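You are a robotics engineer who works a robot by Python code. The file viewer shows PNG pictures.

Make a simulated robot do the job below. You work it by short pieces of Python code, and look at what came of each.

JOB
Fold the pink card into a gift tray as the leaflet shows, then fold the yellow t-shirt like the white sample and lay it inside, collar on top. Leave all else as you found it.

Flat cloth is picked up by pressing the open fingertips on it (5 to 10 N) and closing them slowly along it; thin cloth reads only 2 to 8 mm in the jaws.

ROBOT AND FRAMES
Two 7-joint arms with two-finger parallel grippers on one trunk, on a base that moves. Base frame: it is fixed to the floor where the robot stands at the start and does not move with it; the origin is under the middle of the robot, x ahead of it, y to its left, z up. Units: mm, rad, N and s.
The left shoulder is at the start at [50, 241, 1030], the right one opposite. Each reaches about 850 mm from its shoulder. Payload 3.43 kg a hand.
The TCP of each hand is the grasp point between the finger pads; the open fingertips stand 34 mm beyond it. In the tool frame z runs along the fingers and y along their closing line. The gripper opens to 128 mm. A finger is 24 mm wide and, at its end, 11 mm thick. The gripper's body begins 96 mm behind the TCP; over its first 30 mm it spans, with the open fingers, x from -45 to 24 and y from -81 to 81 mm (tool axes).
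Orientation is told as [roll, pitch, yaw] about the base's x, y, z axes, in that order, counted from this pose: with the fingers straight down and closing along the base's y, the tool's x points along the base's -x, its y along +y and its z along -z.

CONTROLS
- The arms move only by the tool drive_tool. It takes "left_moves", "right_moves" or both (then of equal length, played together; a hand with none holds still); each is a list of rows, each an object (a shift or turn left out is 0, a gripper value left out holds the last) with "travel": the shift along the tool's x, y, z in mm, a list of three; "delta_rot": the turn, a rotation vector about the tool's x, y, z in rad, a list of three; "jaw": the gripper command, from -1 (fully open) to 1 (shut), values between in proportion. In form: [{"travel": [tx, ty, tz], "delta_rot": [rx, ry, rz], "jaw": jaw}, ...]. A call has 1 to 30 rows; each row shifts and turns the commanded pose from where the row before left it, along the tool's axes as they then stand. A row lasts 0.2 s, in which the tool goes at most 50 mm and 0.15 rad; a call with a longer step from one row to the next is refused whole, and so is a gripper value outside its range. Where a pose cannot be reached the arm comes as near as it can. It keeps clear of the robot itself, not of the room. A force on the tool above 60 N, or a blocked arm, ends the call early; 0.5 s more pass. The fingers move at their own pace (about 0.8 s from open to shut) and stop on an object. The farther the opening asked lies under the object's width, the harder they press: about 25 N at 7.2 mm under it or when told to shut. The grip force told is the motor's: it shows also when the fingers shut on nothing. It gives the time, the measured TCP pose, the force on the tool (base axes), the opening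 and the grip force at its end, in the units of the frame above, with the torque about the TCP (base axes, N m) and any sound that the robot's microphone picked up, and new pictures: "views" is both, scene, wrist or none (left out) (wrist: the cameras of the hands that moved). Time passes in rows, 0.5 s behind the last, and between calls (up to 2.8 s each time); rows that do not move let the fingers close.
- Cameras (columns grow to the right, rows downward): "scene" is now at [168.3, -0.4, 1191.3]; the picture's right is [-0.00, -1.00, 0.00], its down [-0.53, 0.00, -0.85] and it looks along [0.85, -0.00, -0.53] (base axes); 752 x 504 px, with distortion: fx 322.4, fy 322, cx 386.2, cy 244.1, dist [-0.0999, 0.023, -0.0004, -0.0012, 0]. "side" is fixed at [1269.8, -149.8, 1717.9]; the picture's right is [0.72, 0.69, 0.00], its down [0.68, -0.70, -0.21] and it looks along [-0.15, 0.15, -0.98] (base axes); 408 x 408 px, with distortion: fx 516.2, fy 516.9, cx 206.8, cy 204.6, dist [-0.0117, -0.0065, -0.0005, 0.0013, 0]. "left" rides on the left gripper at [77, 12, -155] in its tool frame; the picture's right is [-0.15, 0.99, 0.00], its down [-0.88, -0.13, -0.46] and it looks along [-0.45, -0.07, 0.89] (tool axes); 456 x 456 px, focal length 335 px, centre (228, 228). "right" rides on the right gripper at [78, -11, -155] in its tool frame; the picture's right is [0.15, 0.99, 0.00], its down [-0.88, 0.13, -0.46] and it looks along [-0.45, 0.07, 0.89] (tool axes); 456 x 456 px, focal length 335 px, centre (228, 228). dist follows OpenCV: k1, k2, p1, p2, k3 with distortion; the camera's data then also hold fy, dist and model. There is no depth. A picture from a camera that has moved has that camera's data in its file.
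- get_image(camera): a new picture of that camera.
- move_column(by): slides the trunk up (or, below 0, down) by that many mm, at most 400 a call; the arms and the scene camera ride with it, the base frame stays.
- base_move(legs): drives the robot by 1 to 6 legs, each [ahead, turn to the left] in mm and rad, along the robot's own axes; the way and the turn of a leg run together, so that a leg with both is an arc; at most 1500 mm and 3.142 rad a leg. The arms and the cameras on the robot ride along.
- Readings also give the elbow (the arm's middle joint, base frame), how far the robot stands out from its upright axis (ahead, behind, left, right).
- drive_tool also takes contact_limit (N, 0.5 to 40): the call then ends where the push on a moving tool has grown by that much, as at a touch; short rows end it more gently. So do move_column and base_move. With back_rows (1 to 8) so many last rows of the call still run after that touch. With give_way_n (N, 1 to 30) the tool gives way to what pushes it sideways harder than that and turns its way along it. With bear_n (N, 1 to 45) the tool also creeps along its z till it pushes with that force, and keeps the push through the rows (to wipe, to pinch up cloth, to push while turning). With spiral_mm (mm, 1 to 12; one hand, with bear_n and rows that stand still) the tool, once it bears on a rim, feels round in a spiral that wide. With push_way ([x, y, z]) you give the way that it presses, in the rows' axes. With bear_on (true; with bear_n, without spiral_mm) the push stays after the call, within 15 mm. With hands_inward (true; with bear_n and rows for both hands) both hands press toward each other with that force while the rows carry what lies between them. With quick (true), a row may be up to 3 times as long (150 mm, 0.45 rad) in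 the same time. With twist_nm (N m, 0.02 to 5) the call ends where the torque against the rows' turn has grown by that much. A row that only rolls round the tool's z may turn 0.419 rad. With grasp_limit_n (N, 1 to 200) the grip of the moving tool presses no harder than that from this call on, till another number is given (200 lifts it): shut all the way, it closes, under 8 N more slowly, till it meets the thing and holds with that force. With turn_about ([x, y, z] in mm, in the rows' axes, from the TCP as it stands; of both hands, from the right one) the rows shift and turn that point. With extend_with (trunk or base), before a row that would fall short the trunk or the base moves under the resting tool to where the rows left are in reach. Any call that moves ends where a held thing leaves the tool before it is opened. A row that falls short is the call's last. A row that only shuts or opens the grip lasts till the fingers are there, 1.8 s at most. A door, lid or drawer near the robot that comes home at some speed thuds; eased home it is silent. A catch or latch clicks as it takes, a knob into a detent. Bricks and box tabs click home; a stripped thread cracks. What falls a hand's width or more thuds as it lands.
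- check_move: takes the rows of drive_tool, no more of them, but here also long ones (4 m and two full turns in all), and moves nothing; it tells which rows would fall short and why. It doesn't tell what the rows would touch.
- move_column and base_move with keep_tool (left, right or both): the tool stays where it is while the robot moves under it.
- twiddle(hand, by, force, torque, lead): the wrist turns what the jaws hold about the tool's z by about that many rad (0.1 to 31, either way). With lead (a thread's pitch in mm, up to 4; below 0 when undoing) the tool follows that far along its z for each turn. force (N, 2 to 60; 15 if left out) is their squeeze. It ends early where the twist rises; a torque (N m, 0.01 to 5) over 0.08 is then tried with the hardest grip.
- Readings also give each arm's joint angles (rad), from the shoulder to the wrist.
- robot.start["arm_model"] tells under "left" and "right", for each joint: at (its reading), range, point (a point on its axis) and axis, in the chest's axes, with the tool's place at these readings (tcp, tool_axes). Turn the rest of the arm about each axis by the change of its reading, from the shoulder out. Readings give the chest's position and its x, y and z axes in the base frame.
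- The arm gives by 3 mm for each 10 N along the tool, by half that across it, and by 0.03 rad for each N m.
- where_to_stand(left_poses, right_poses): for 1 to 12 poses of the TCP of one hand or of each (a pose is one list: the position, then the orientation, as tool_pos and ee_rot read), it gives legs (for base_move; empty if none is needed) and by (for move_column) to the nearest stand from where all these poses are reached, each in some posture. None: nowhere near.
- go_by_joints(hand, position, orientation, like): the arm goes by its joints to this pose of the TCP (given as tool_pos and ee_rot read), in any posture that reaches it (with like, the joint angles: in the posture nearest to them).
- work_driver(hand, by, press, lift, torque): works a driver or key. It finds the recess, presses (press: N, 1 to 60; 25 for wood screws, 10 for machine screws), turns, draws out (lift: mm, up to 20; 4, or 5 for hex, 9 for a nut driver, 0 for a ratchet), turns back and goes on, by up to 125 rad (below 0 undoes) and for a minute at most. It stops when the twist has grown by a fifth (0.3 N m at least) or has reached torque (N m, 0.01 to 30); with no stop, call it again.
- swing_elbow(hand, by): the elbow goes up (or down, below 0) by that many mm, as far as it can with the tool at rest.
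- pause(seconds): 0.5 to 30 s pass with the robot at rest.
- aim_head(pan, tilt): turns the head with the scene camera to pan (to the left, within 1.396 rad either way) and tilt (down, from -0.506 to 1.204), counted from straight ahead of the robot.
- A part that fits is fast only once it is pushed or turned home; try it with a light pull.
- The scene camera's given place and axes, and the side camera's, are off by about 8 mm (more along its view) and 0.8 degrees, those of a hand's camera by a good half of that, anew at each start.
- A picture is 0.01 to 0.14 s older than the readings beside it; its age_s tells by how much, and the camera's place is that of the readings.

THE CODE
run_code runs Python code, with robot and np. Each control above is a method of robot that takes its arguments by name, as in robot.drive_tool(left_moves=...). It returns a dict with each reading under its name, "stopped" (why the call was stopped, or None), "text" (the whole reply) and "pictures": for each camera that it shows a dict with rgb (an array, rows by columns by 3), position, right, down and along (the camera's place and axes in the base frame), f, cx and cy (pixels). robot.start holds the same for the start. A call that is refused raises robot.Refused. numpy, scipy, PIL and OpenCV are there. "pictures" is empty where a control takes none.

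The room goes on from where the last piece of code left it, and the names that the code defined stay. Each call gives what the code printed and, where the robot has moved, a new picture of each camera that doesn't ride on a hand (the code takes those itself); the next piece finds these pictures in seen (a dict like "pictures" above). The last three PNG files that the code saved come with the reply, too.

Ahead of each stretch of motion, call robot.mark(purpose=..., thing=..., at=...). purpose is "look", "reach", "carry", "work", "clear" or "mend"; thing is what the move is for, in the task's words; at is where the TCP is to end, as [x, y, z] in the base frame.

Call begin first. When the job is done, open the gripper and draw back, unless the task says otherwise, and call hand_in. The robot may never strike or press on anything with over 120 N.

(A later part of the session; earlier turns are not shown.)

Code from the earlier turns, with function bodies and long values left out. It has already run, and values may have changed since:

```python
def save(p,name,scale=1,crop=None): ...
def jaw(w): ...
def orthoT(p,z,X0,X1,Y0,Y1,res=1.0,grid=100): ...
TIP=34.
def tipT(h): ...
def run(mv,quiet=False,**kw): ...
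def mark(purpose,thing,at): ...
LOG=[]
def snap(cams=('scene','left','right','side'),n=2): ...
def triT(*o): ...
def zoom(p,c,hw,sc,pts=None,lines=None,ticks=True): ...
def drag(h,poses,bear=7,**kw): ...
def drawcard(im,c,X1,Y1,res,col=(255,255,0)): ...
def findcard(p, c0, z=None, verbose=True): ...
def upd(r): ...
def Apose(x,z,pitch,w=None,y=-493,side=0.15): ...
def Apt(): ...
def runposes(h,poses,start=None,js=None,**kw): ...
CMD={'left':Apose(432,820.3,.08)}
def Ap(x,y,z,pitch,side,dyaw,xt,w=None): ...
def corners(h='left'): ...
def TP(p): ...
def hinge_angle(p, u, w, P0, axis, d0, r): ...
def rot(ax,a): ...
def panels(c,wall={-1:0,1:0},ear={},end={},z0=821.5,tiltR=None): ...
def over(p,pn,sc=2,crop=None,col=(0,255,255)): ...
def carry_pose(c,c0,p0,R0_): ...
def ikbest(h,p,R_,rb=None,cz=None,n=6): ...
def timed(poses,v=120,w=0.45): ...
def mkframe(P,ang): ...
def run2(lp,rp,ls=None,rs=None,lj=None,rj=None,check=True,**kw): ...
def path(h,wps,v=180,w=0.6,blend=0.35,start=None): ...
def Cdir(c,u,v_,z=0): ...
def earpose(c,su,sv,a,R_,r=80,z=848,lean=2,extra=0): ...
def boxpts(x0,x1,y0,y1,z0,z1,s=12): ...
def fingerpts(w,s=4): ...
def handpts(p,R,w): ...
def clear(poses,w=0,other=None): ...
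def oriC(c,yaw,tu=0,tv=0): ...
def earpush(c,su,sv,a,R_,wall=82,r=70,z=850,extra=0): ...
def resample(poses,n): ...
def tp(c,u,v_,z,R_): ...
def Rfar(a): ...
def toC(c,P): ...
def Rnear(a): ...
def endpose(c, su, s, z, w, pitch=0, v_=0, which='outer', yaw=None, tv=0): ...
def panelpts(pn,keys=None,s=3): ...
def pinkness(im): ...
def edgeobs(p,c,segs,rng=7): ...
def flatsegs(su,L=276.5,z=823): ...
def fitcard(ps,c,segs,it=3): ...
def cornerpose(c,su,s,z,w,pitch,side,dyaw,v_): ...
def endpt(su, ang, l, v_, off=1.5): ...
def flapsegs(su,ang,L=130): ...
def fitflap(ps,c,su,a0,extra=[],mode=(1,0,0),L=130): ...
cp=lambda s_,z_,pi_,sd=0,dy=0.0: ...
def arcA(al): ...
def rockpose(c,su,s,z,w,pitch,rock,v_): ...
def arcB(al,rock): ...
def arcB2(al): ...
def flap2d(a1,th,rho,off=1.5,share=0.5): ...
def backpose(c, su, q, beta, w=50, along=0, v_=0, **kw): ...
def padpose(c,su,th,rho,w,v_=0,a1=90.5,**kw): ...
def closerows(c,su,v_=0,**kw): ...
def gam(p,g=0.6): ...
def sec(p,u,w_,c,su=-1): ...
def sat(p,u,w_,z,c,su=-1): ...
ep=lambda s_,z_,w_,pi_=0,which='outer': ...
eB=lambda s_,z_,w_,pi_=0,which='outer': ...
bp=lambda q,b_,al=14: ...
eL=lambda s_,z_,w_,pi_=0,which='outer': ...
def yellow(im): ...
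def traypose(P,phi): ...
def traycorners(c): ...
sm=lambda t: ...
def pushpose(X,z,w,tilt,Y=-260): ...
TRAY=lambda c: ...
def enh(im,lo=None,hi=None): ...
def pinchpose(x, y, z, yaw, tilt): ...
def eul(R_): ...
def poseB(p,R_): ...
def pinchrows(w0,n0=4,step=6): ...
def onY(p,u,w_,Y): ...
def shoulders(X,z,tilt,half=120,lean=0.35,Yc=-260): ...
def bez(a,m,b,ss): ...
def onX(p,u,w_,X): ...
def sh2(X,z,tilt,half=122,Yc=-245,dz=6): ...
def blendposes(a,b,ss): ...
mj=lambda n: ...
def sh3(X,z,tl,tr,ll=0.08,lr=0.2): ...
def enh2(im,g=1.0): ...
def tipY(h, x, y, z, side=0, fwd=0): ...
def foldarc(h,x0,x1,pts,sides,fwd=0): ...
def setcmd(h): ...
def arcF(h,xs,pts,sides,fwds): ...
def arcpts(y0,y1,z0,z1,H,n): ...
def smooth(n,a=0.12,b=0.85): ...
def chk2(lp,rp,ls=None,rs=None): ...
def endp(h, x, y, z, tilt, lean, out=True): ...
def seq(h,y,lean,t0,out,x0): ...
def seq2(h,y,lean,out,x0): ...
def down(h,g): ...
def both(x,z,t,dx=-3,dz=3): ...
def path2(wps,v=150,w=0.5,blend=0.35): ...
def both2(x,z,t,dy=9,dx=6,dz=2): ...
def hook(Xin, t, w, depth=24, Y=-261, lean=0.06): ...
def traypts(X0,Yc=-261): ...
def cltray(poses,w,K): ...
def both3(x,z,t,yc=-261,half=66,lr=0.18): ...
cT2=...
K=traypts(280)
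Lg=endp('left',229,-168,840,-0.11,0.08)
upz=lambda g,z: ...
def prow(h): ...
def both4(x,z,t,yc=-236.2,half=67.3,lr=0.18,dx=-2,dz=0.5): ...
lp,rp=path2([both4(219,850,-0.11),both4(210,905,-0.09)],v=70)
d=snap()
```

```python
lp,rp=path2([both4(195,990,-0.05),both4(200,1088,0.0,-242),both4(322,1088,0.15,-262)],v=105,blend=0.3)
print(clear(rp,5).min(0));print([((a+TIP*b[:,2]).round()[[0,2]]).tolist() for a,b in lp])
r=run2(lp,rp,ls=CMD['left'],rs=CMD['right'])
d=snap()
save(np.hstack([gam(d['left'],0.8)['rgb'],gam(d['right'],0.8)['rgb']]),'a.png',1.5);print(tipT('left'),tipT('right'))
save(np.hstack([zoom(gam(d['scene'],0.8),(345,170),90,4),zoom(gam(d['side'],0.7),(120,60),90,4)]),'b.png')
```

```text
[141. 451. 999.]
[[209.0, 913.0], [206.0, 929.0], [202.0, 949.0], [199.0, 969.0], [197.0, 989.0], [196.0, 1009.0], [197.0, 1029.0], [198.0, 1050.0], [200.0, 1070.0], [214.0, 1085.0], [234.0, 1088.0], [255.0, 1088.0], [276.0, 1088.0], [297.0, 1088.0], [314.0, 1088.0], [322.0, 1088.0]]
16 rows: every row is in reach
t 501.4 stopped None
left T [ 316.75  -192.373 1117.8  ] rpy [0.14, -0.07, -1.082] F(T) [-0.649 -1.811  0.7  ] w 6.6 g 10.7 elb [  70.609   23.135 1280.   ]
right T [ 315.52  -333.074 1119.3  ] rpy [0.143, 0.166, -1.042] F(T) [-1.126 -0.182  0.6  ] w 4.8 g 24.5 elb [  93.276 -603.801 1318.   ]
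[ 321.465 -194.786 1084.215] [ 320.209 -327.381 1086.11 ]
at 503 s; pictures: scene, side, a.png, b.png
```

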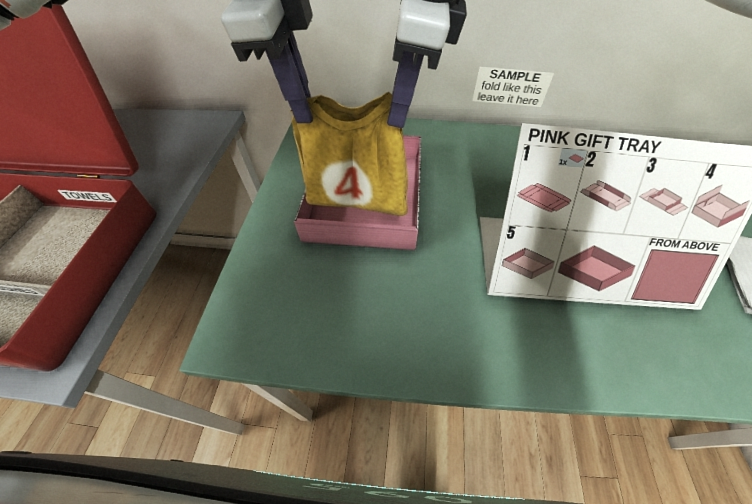

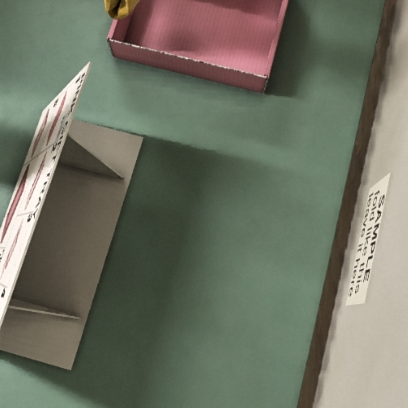

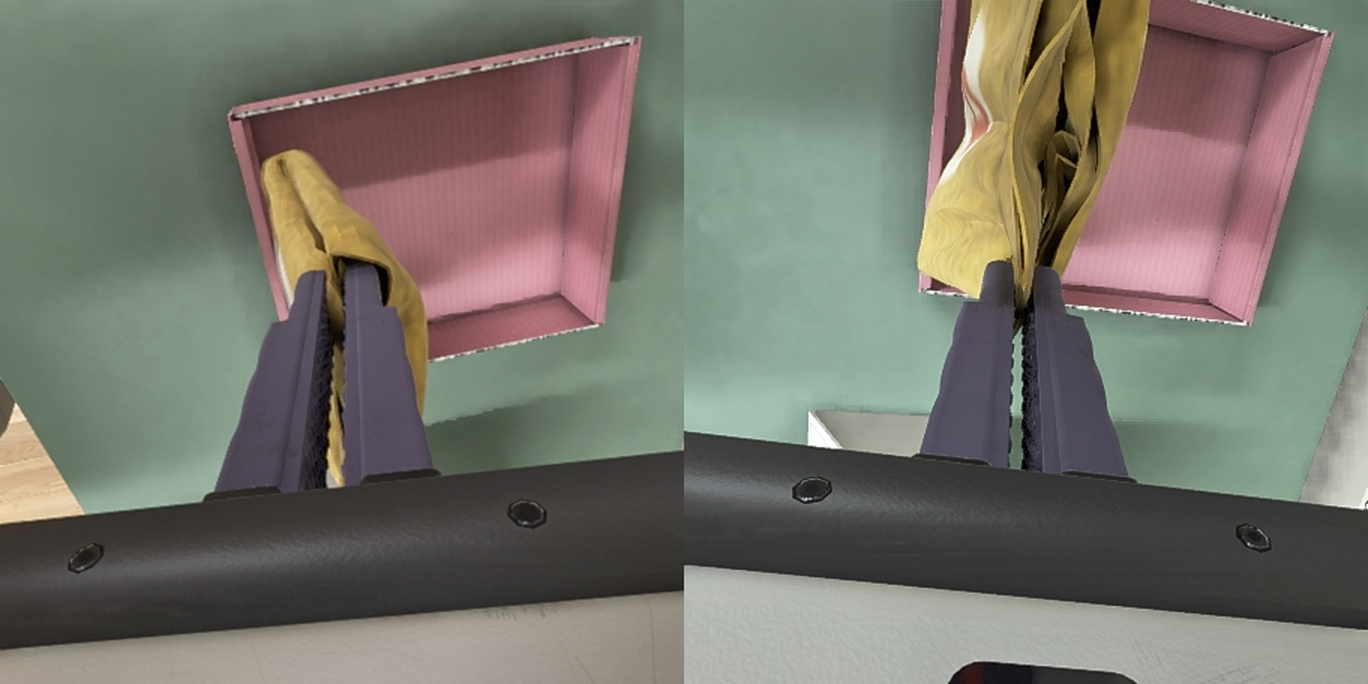

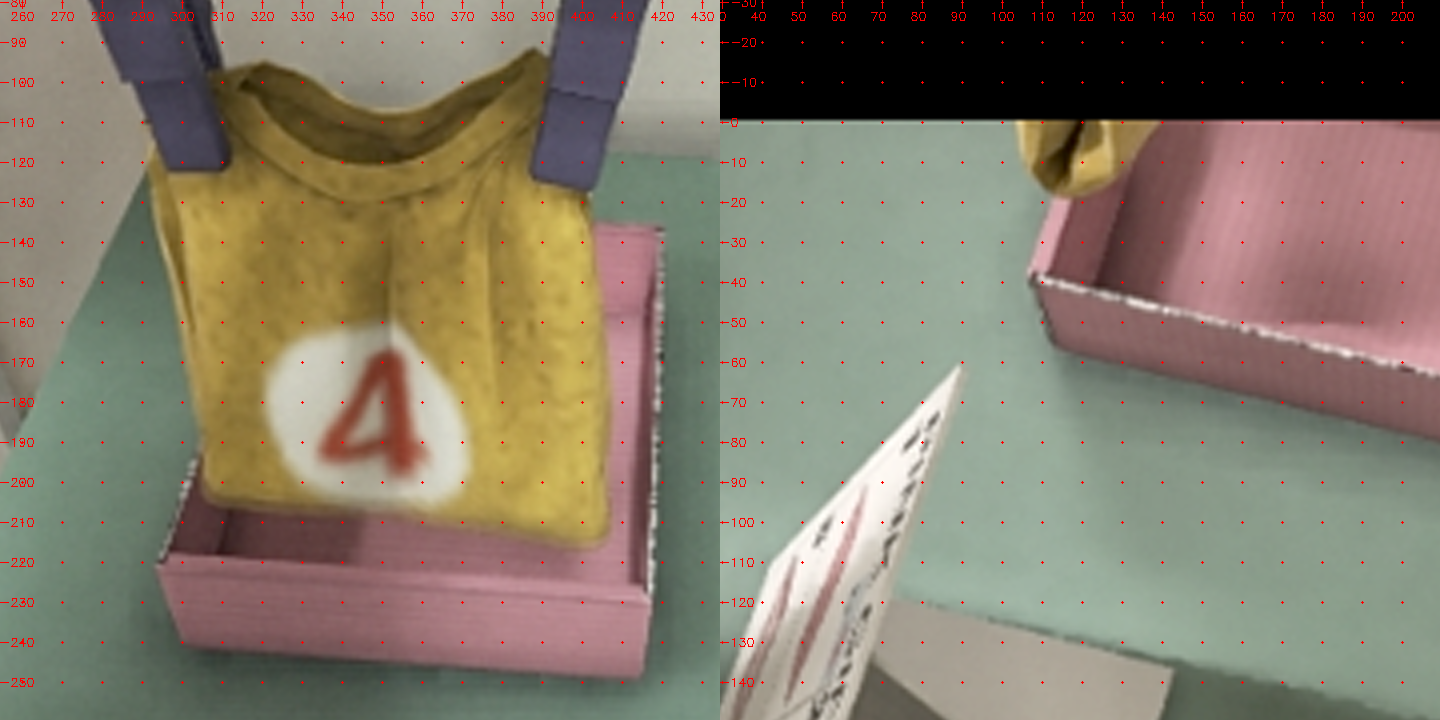

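```python
d=LOG[-1]
a,e=triT((d['scene'],404,215),(d['side'],115,18.5));print('right bottom',a,e)
b,e=triT((d['scene'],306,203.5),(d['left'],190,101));print('left bottom',b,e)
print('right near side',onY(d['side'],104.5,8,a[1]),onY(d['right'],157.3,175,a[1]))
print('left near side',onY(d['left'],174,115,b[1]-5))
print('rim corners',triT((d['scene'],417,229),(d['side'],107,38)),triT((d['scene'],294.5,220.5),(d['left'],153.5,78)))
```

```text
right bottom [ 292.001 -350.555  911.034] [0.4, 0.4]
left bottom [ 310.117 -166.521  905.908] [3.4, 3.4]
right near side [ 278.236 -350.555  937.058] [ 280.309 -350.555  908.498]
left near side [ 295.133 -171.521  946.893]
rim corners (array([ 281.257, -376.897,  886.557]), [0.0, 0.0]) (array([ 280.376, -144.517,  886.205]), [0.3, 0.3])
at 503 s; pictures: none, as the robot has not moved
```

```python
Y0=-263
wps=[both4(341,1080,0.18,Y0,dx=5),both4(342,1020,0.2,Y0,dx=5),both4(348,992,0.22,Y0,dx=5),both4(394,966,0.34,Y0,lr=0.21,dx=3),both4(440,923,0.47,Y0,lr=0.24,dx=0),both4(464,880,0.54,Y0,lr=0.25,dx=-1),both4(470,848,0.56,Y0,lr=0.25,dx=-1)]
lp,rp=path2(wps,v=85,w=0.35,blend=0.3)
print(len(lp),clear(rp,5).min(0),min(cltray(lp,7,K)),min(cltray(rp,7,K)))
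tail=both4(492,848,0.62,Y0,lr=0.25,dx=-1)
c=chk2(lp+[tail[0]],rp+[tail[1]])
if 'every row' in c['text']:
    r=run2(lp,rp,ls=CMD['left'],rs=CMD['right'],check=False)
    d=snap()
    save(np.hstack([gam(d['left'],0.8)['rgb'],gam(d['right'],0.8)['rgb']]),'a.png',1.5);print(tipT('left'),tipT('right'))
    save(np.hstack([zoom(gam(d['scene'],0.8),(355,180),90,4),zoom(gam(d['side'],0.7),(190,50),90,4)]),'b.png')
```

```text
19 [ 68. 472. 999.] 31 18
20 rows: every row is in reach
t 507.2 stopped None
left T [ 450.24  -191.365  872.4  ] rpy [0.555, -0.066, -1.113] F(T) [1.261 0.221 2.7  ] w 6.6 g 11.3 elb [  82.116  -16.23  1152.   ]
right T [ 450.499 -338.924  873.7  ] rpy [0.569, 0.202, -0.936] F(T) [-0.119  0.407  0.9  ] w 4.8 g 25.2 elb [  97.974 -561.909 1164.   ]
[ 468.057 -194.043  843.566] [ 467.887 -330.785  845.639]
at 507 s; pictures: scene, side, a.png, b.png
```

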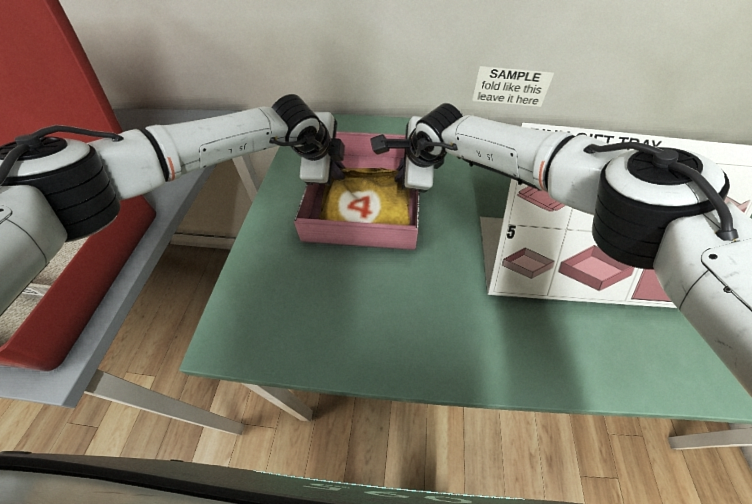

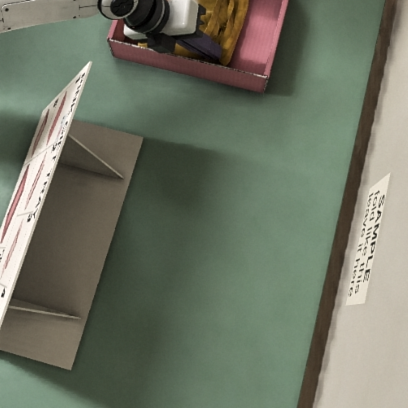

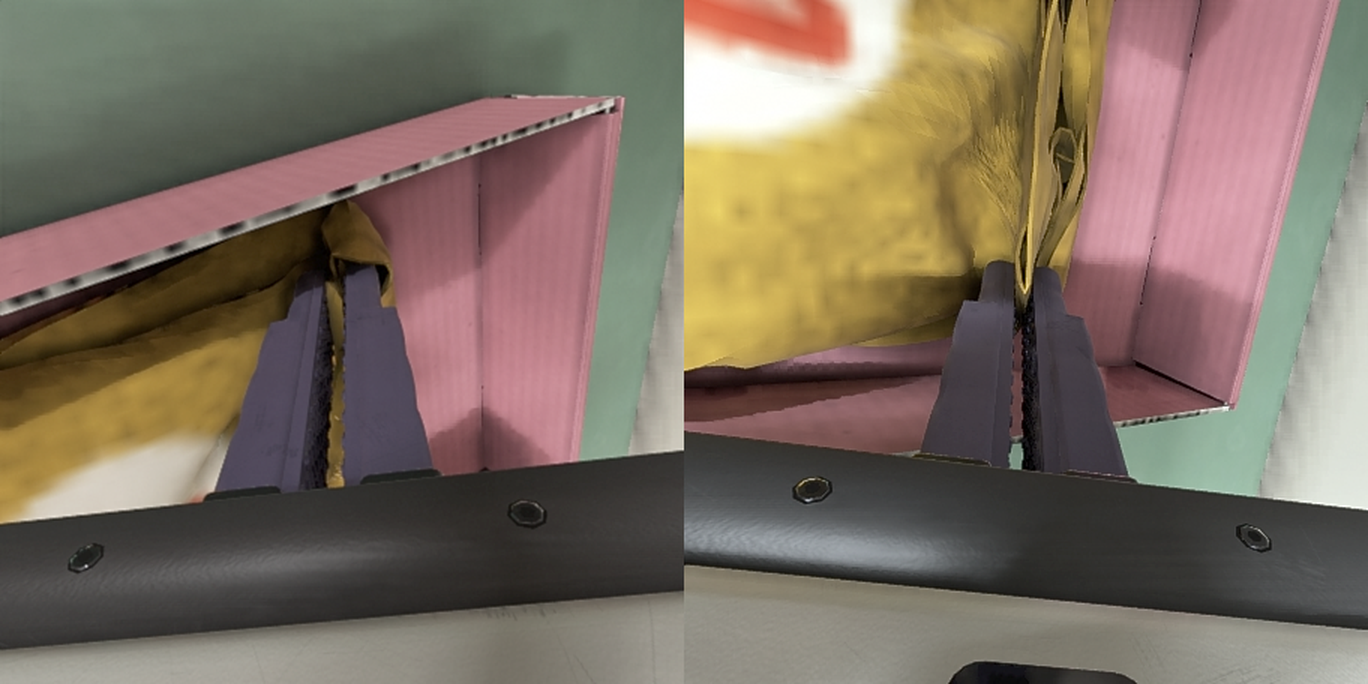

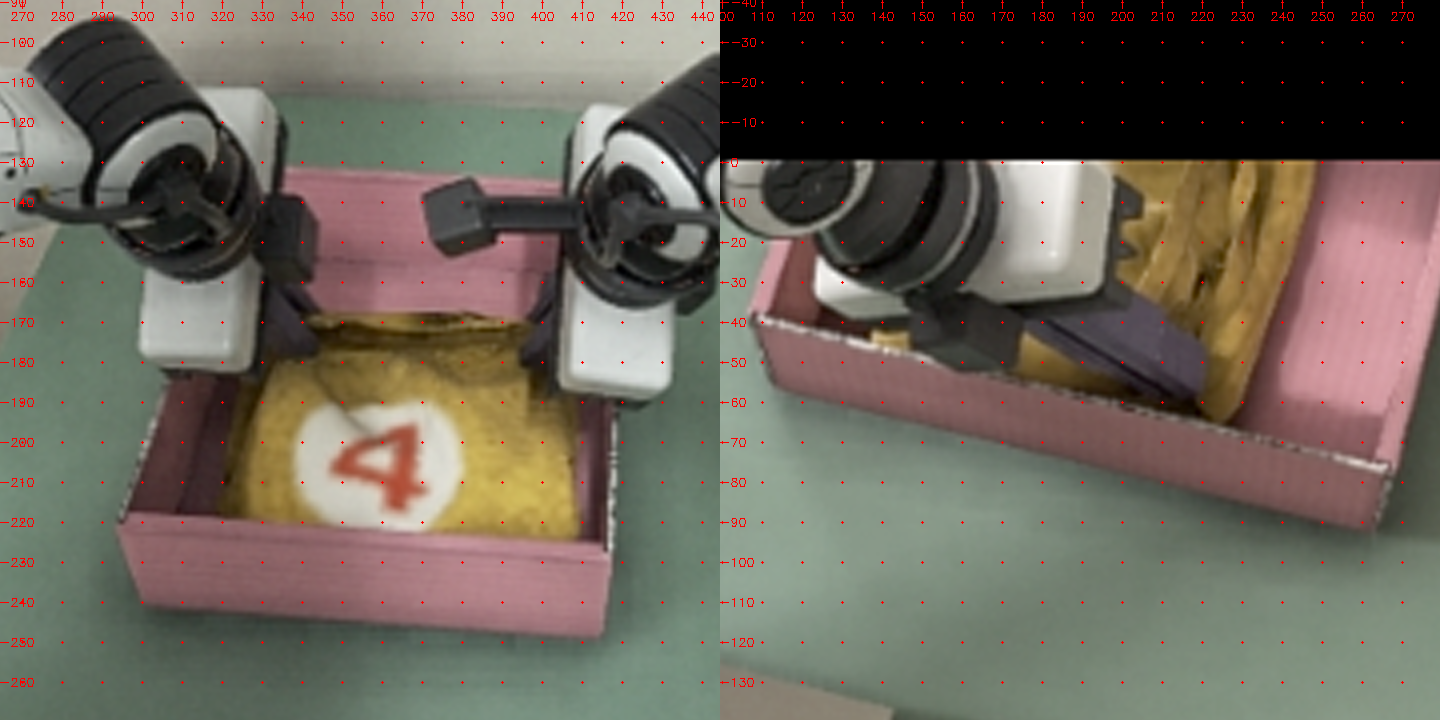

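```python
spec=[(473,848,.57),(476,848,.58),(477,848,.58),(478,848,.585),(482,848.5,.6),(490,849.5,.62),(499,854,.66),(508,862,.70),(514,877,.72),(514,898,.72),(507,922,.70),(490,945,.64),(470,960,.57),(460,965,.54)]
S=[both4(x,z,t,Y0,lr=0.25,dx=-1) for x,z,t in spec]
lp=[a for a,b in S];rp=[b for a,b in S]
print(clear(rp,22).min(0),cltray(lp,22,K),cltray(rp,22,K))
c=chk2(lp,rp)
```

```text
[ 65. 483. 999.] [30, 29, 29, 29, 27, 26, 25, 27, 34, 37, 44, 59, 72, 77] [16, 16, 16, 16, 16, 16, 15, 17, 22, 29, 40, 56, 69, 74]
14 rows: every row is in reach
at 507 s; pictures: scene, side
```

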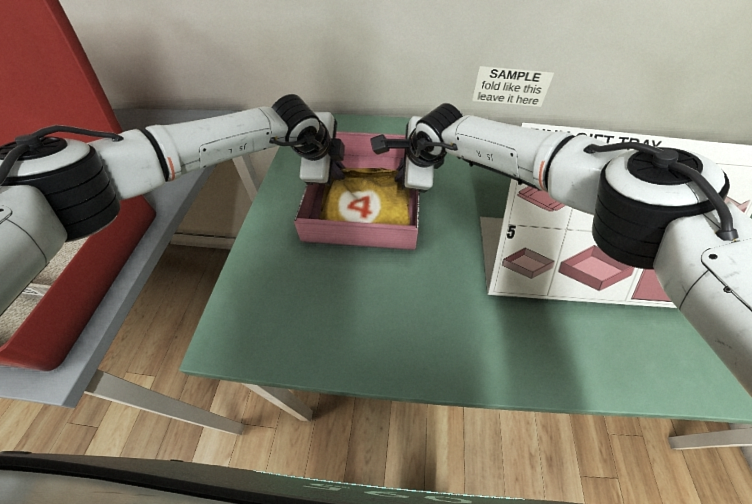

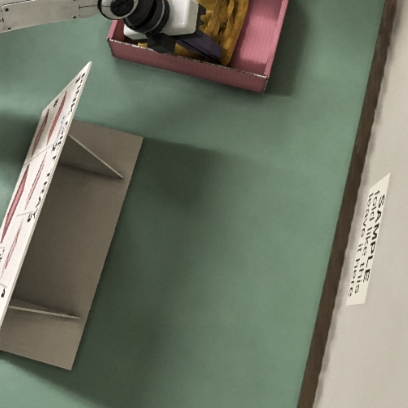

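```python
js=[None,jaw(22)]
mark('clear','folded yellow t-shirt in the gift tray',rp[-1][0])
r=run2(lp,rp,ls=CMD['left'],rs=CMD['right'],lj=js,rj=js,check=False)
d=snap()
save(np.hstack([gam(d['left'],0.8)['rgb'],gam(d['right'],0.8)['rgb']]),'a.png',1.5);print(tipT('left'),tipT('right'))
save(np.hstack([zoom(gam(d['scene'],0.8),(355,180),90,4),zoom(gam(d['side'],0.7),(190,50),90,4)]),'b.png')
```

```text
t 511.2 stopped None
left T [ 441.147 -192.77   990.1  ] rpy [0.534, -0.059, -1.108] F(T) [ 2.993 -0.157 -0.5  ] w 21.6 g 0.0 elb [  82.951    6.115 1211.   ]
right T [ 442.258 -336.691  990.1  ] rpy [0.552, 0.202, -0.939] F(T) [ 0.34  -1.669  1.   ] w 22.0 g 0.0 elb [ 106.223 -592.649 1237.   ]
[ 458.374 -195.156  960.884] [ 459.178 -328.607  961.738]
at 511 s; pictures: scene, side, a.png, b.png
```

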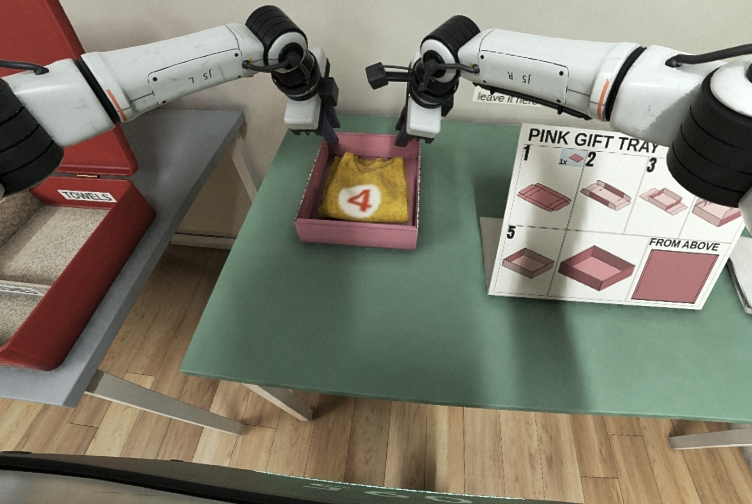

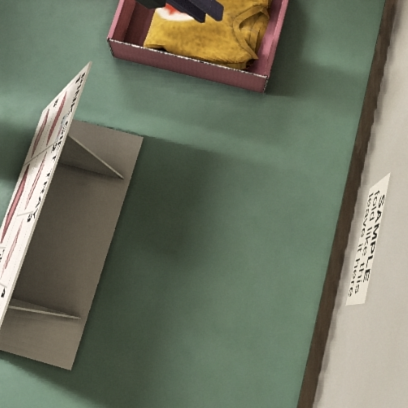

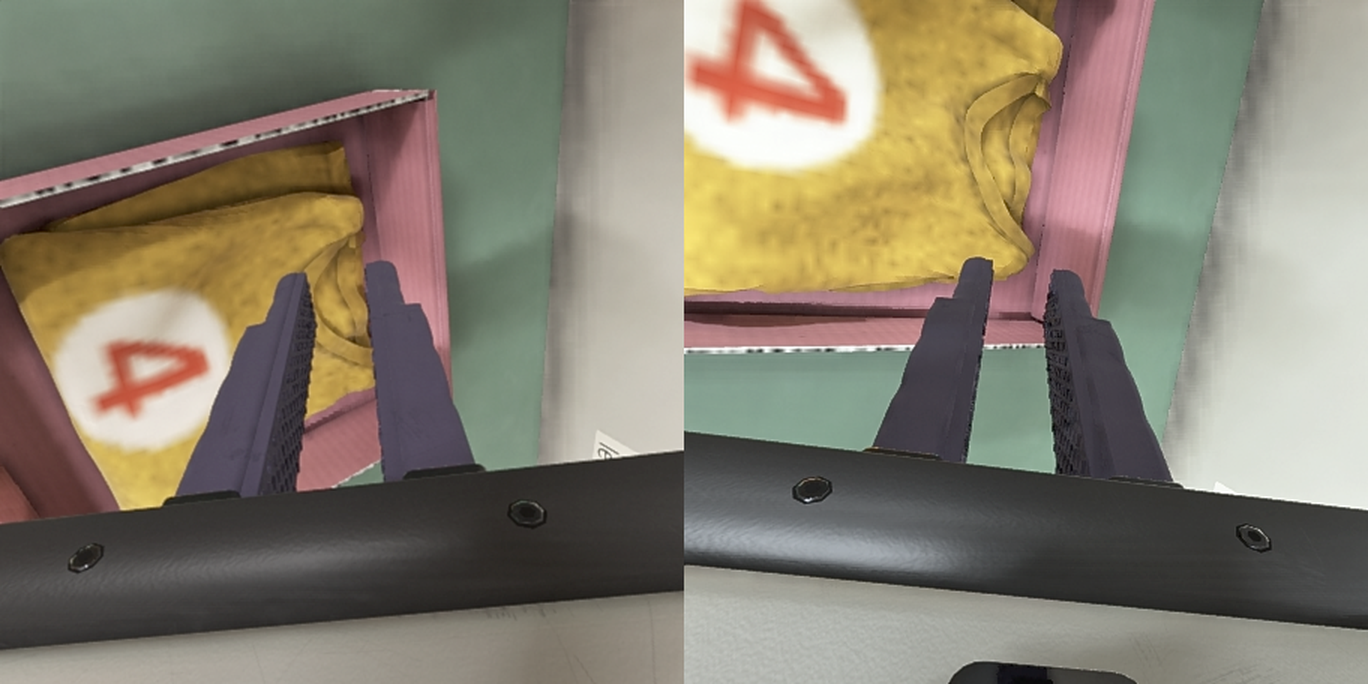

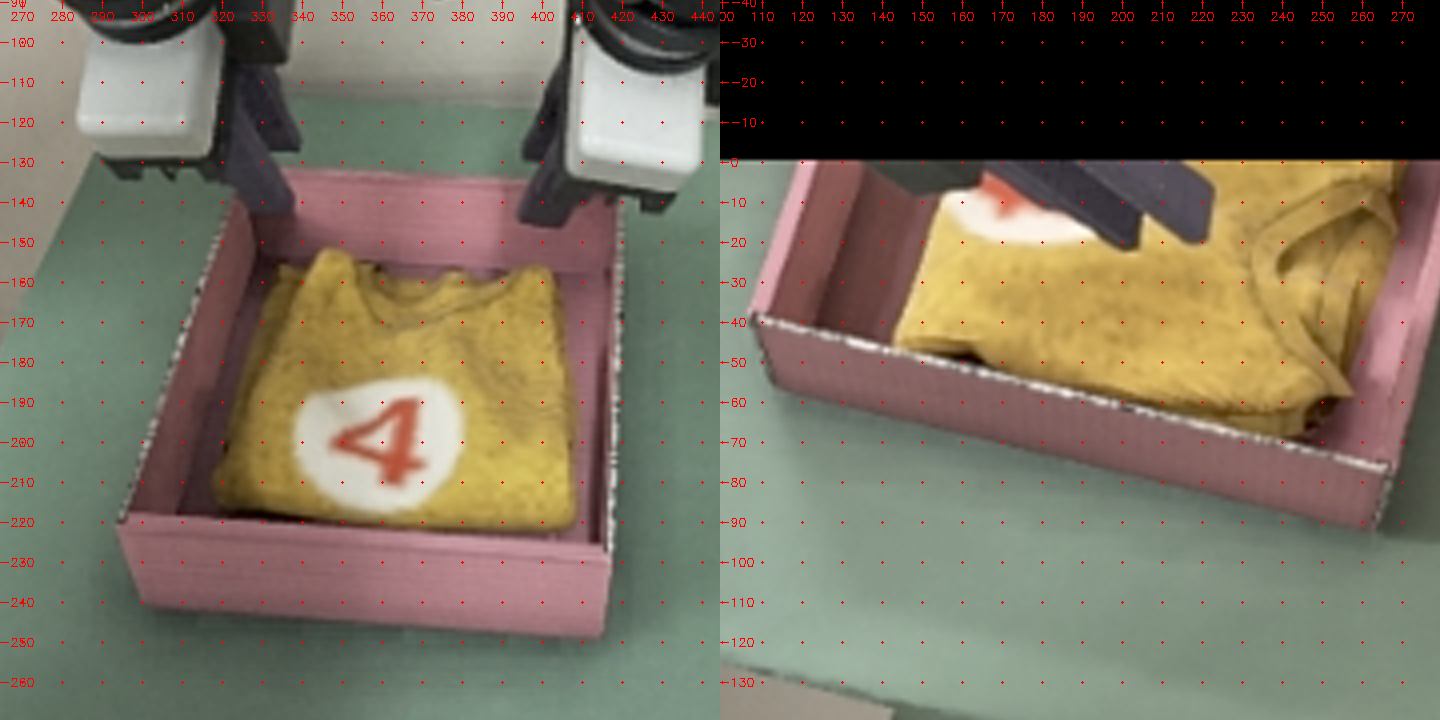

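```python
d=LOG[-1]
print('near right',triT((d['scene'],407.5,220),(d['side'],143.5,44.5)))
print('far right',triT((d['scene'],399,157),(d['side'],255,57),(d['right'],232,166)))
print('far left hem',triT((d['scene'],334.5,156),(d['left'],228,95)))
print('near left',triT((d['scene'],318.5,212),(d['left'],2,162)))
print('print top',triT((d['scene'],365.5,189.5),(d['left'],136,240),(d['right'],105,70)))
print('print foot',triT((d['scene'],363,210),(d['left'],63,271),(d['right'],4,49)))
print('front collar',triT((d['side'],233,24),(d['right'],187,78)))
save(np.hstack([orthoT(gam(d['scene'],0.8),845,270,590,-400,-120,0.6,50),orthoT(gam(d['left'],0.8),845,270,590,-400,-120,0.6,50),orthoT(gam(d['right'],0.8),845,270,590,-400,-120,0.6,50)]),'a.png')
# earlier view of the sample
best=None
for i,L_ in enumerate(LOG):
    if 'scene' in L_:
        im=orthoT(L_['scene'],835,130,440,-1290,-970,0.6,0)
        sc=(im.sum(-1)>0).mean()*(im.min(-1)>170).mean()
        if best is None or sc>best[0]: best=(sc,i)
print(best);save(orthoT(LOG[best[1]]['scene'],835,130,440,-1290,-970,0.6,50),'b.png')
```

```text
near right (array([ 335.996, -355.896,  848.841]), [3.2, 3.2])
far right (array([ 542.349, -321.953,  843.817]), [5.8, 1.2, 5.0])
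far left hem (array([ 538.399, -165.786,  835.844]), [0.4, 0.4])
near left (array([ 347.326, -168.213,  838.096]), [0.1, 0.1])
print top (array([ 414.433, -261.019,  849.489]), [1.1, 1.0, 1.3])
print foot (array([ 351.808, -263.375,  849.342]), [0.9, 1.3, 1.3])
front collar (array([ 486.842, -250.055,  827.916]), [5.8, 5.8])
(np.float64(0.4902664455982664), 16)
at 511 s; pictures: a.png, b.png
```

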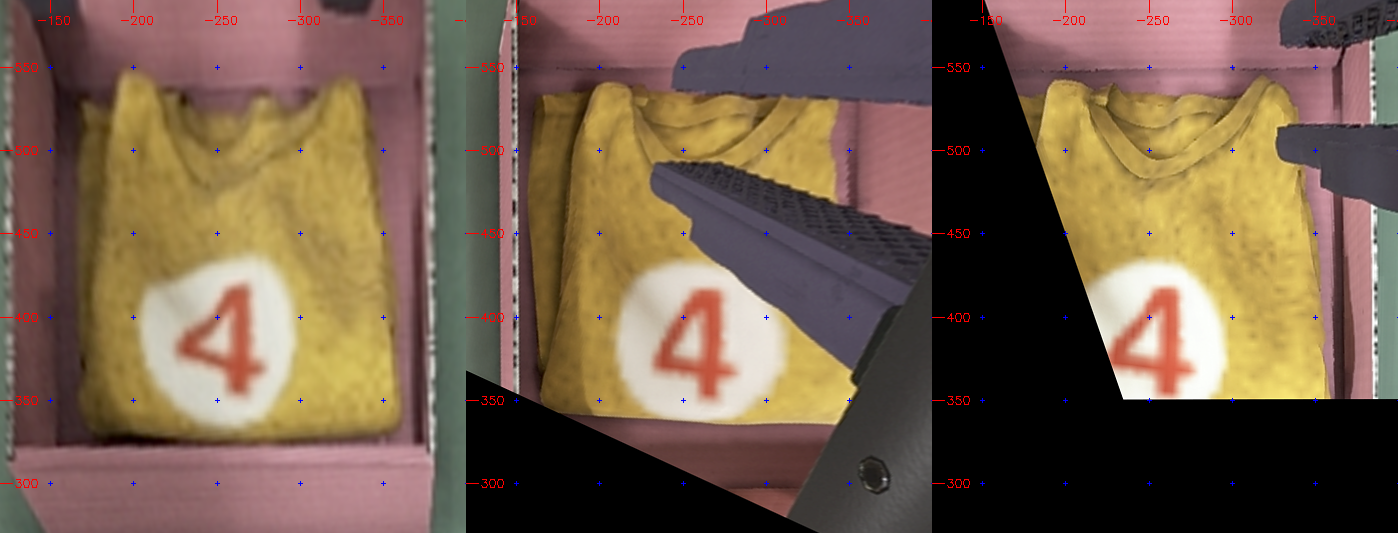

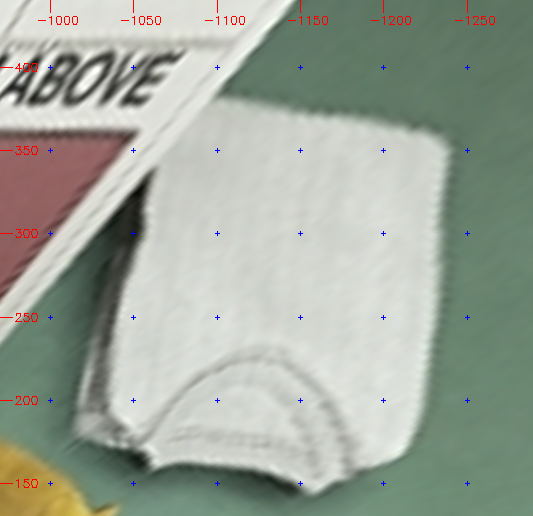

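```python
Le=endp('left',130,-110,1010,0.1,0.1);Re=endp('right',110,-400,1010,0.1,0.18,False)
lp=path('left',[(*endp('left',380,-175,1005,0.42,0.08),None),(*Le,None)],v=170,start=CMD['left'])
rp=path('right',[(*endp('right',370,-335,1005,0.42,0.2,False),None),(*Re,None)],v=170,start=CMD['right'])
print(clear(rp,128).min(0),clear(lp,128).min(0),min(cltray(lp[2:],128,K)),min(cltray(rp[2:],128,K)))
mark('clear','gift tray with the t-shirt',Re[0])
r=run2(lp,rp,ls=CMD['left'],rs=CMD['right'],lj=[None,None,-1.0],rj=[None,None,-1.0])
d=snap()
save(d['scene'],'a.png',1.6)
save(np.array(over(d['scene'],TRAY(cT2),4,(280,115,440,260))),'b.png')
# compare the surroundings with the first pictures from the fixed camera
s0=robot.start['pictures']['side']['rgb']
save(np.hstack([s0,d['side']['rgb']]),'c.png',1.6)
```

```text
[102. 482. 999.] [289. 250. 999.] 80 81
12 rows: every row is in reach
t 514.1 stopped None
left T [ 124.897 -106.126 1042.2  ] rpy [0.101, -0.098, -1.075] F(T) [ 1.247  1.027 -1.   ] w 128.0 g 0.0 elb [ -65.071  164.7   1244.   ]
right T [ 106.607 -403.942 1043.4  ] rpy [0.1, 0.171, -1.052] F(T) [-1.061  0.353  1.4  ] w 127.8 g 0.0 elb [  51.553 -738.29  1330.   ]
at 514 s; pictures: scene, side, a.png, b.png, c.png
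```

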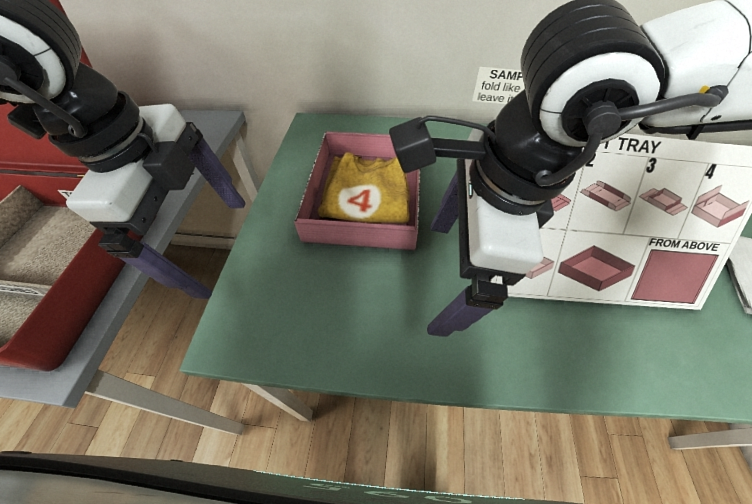

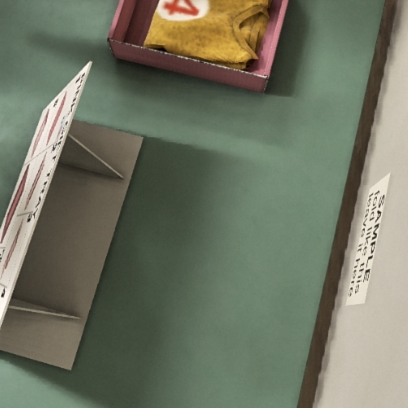

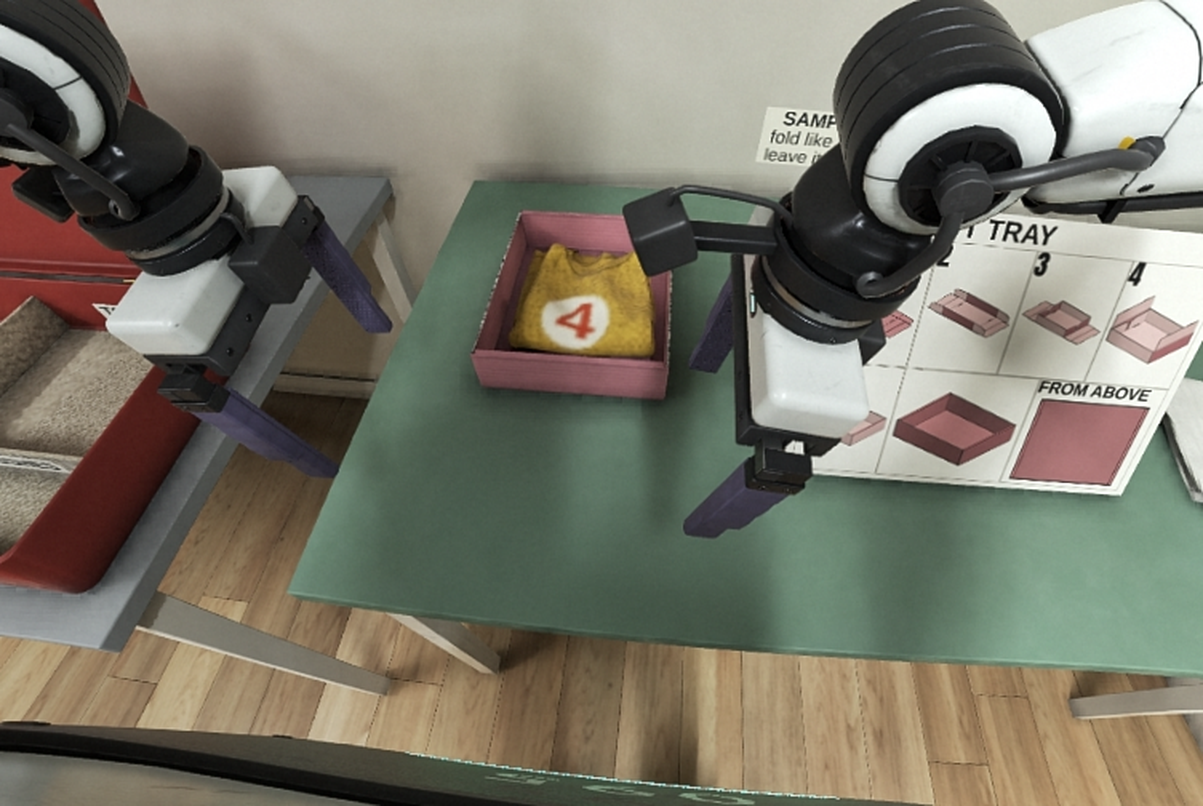

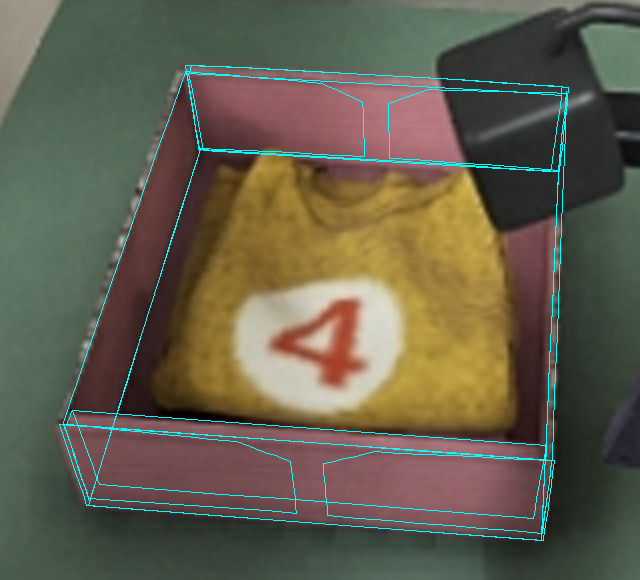

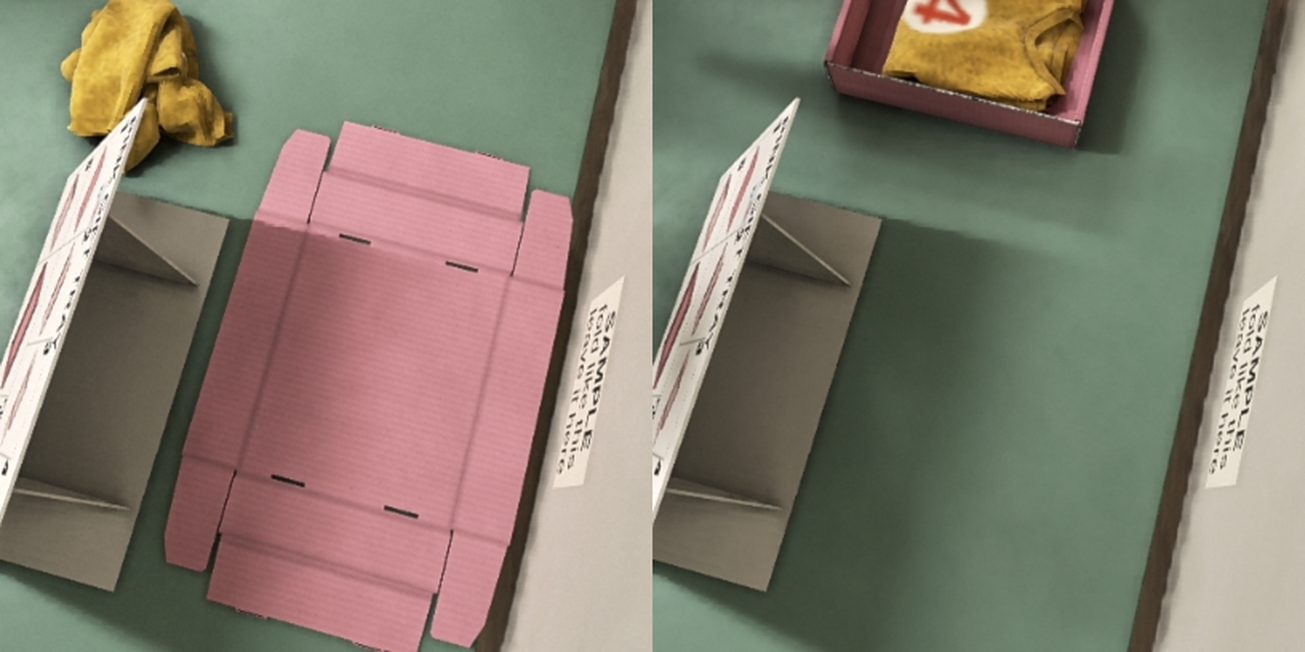

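Request:
hand_in()

```text
Handed in.
```

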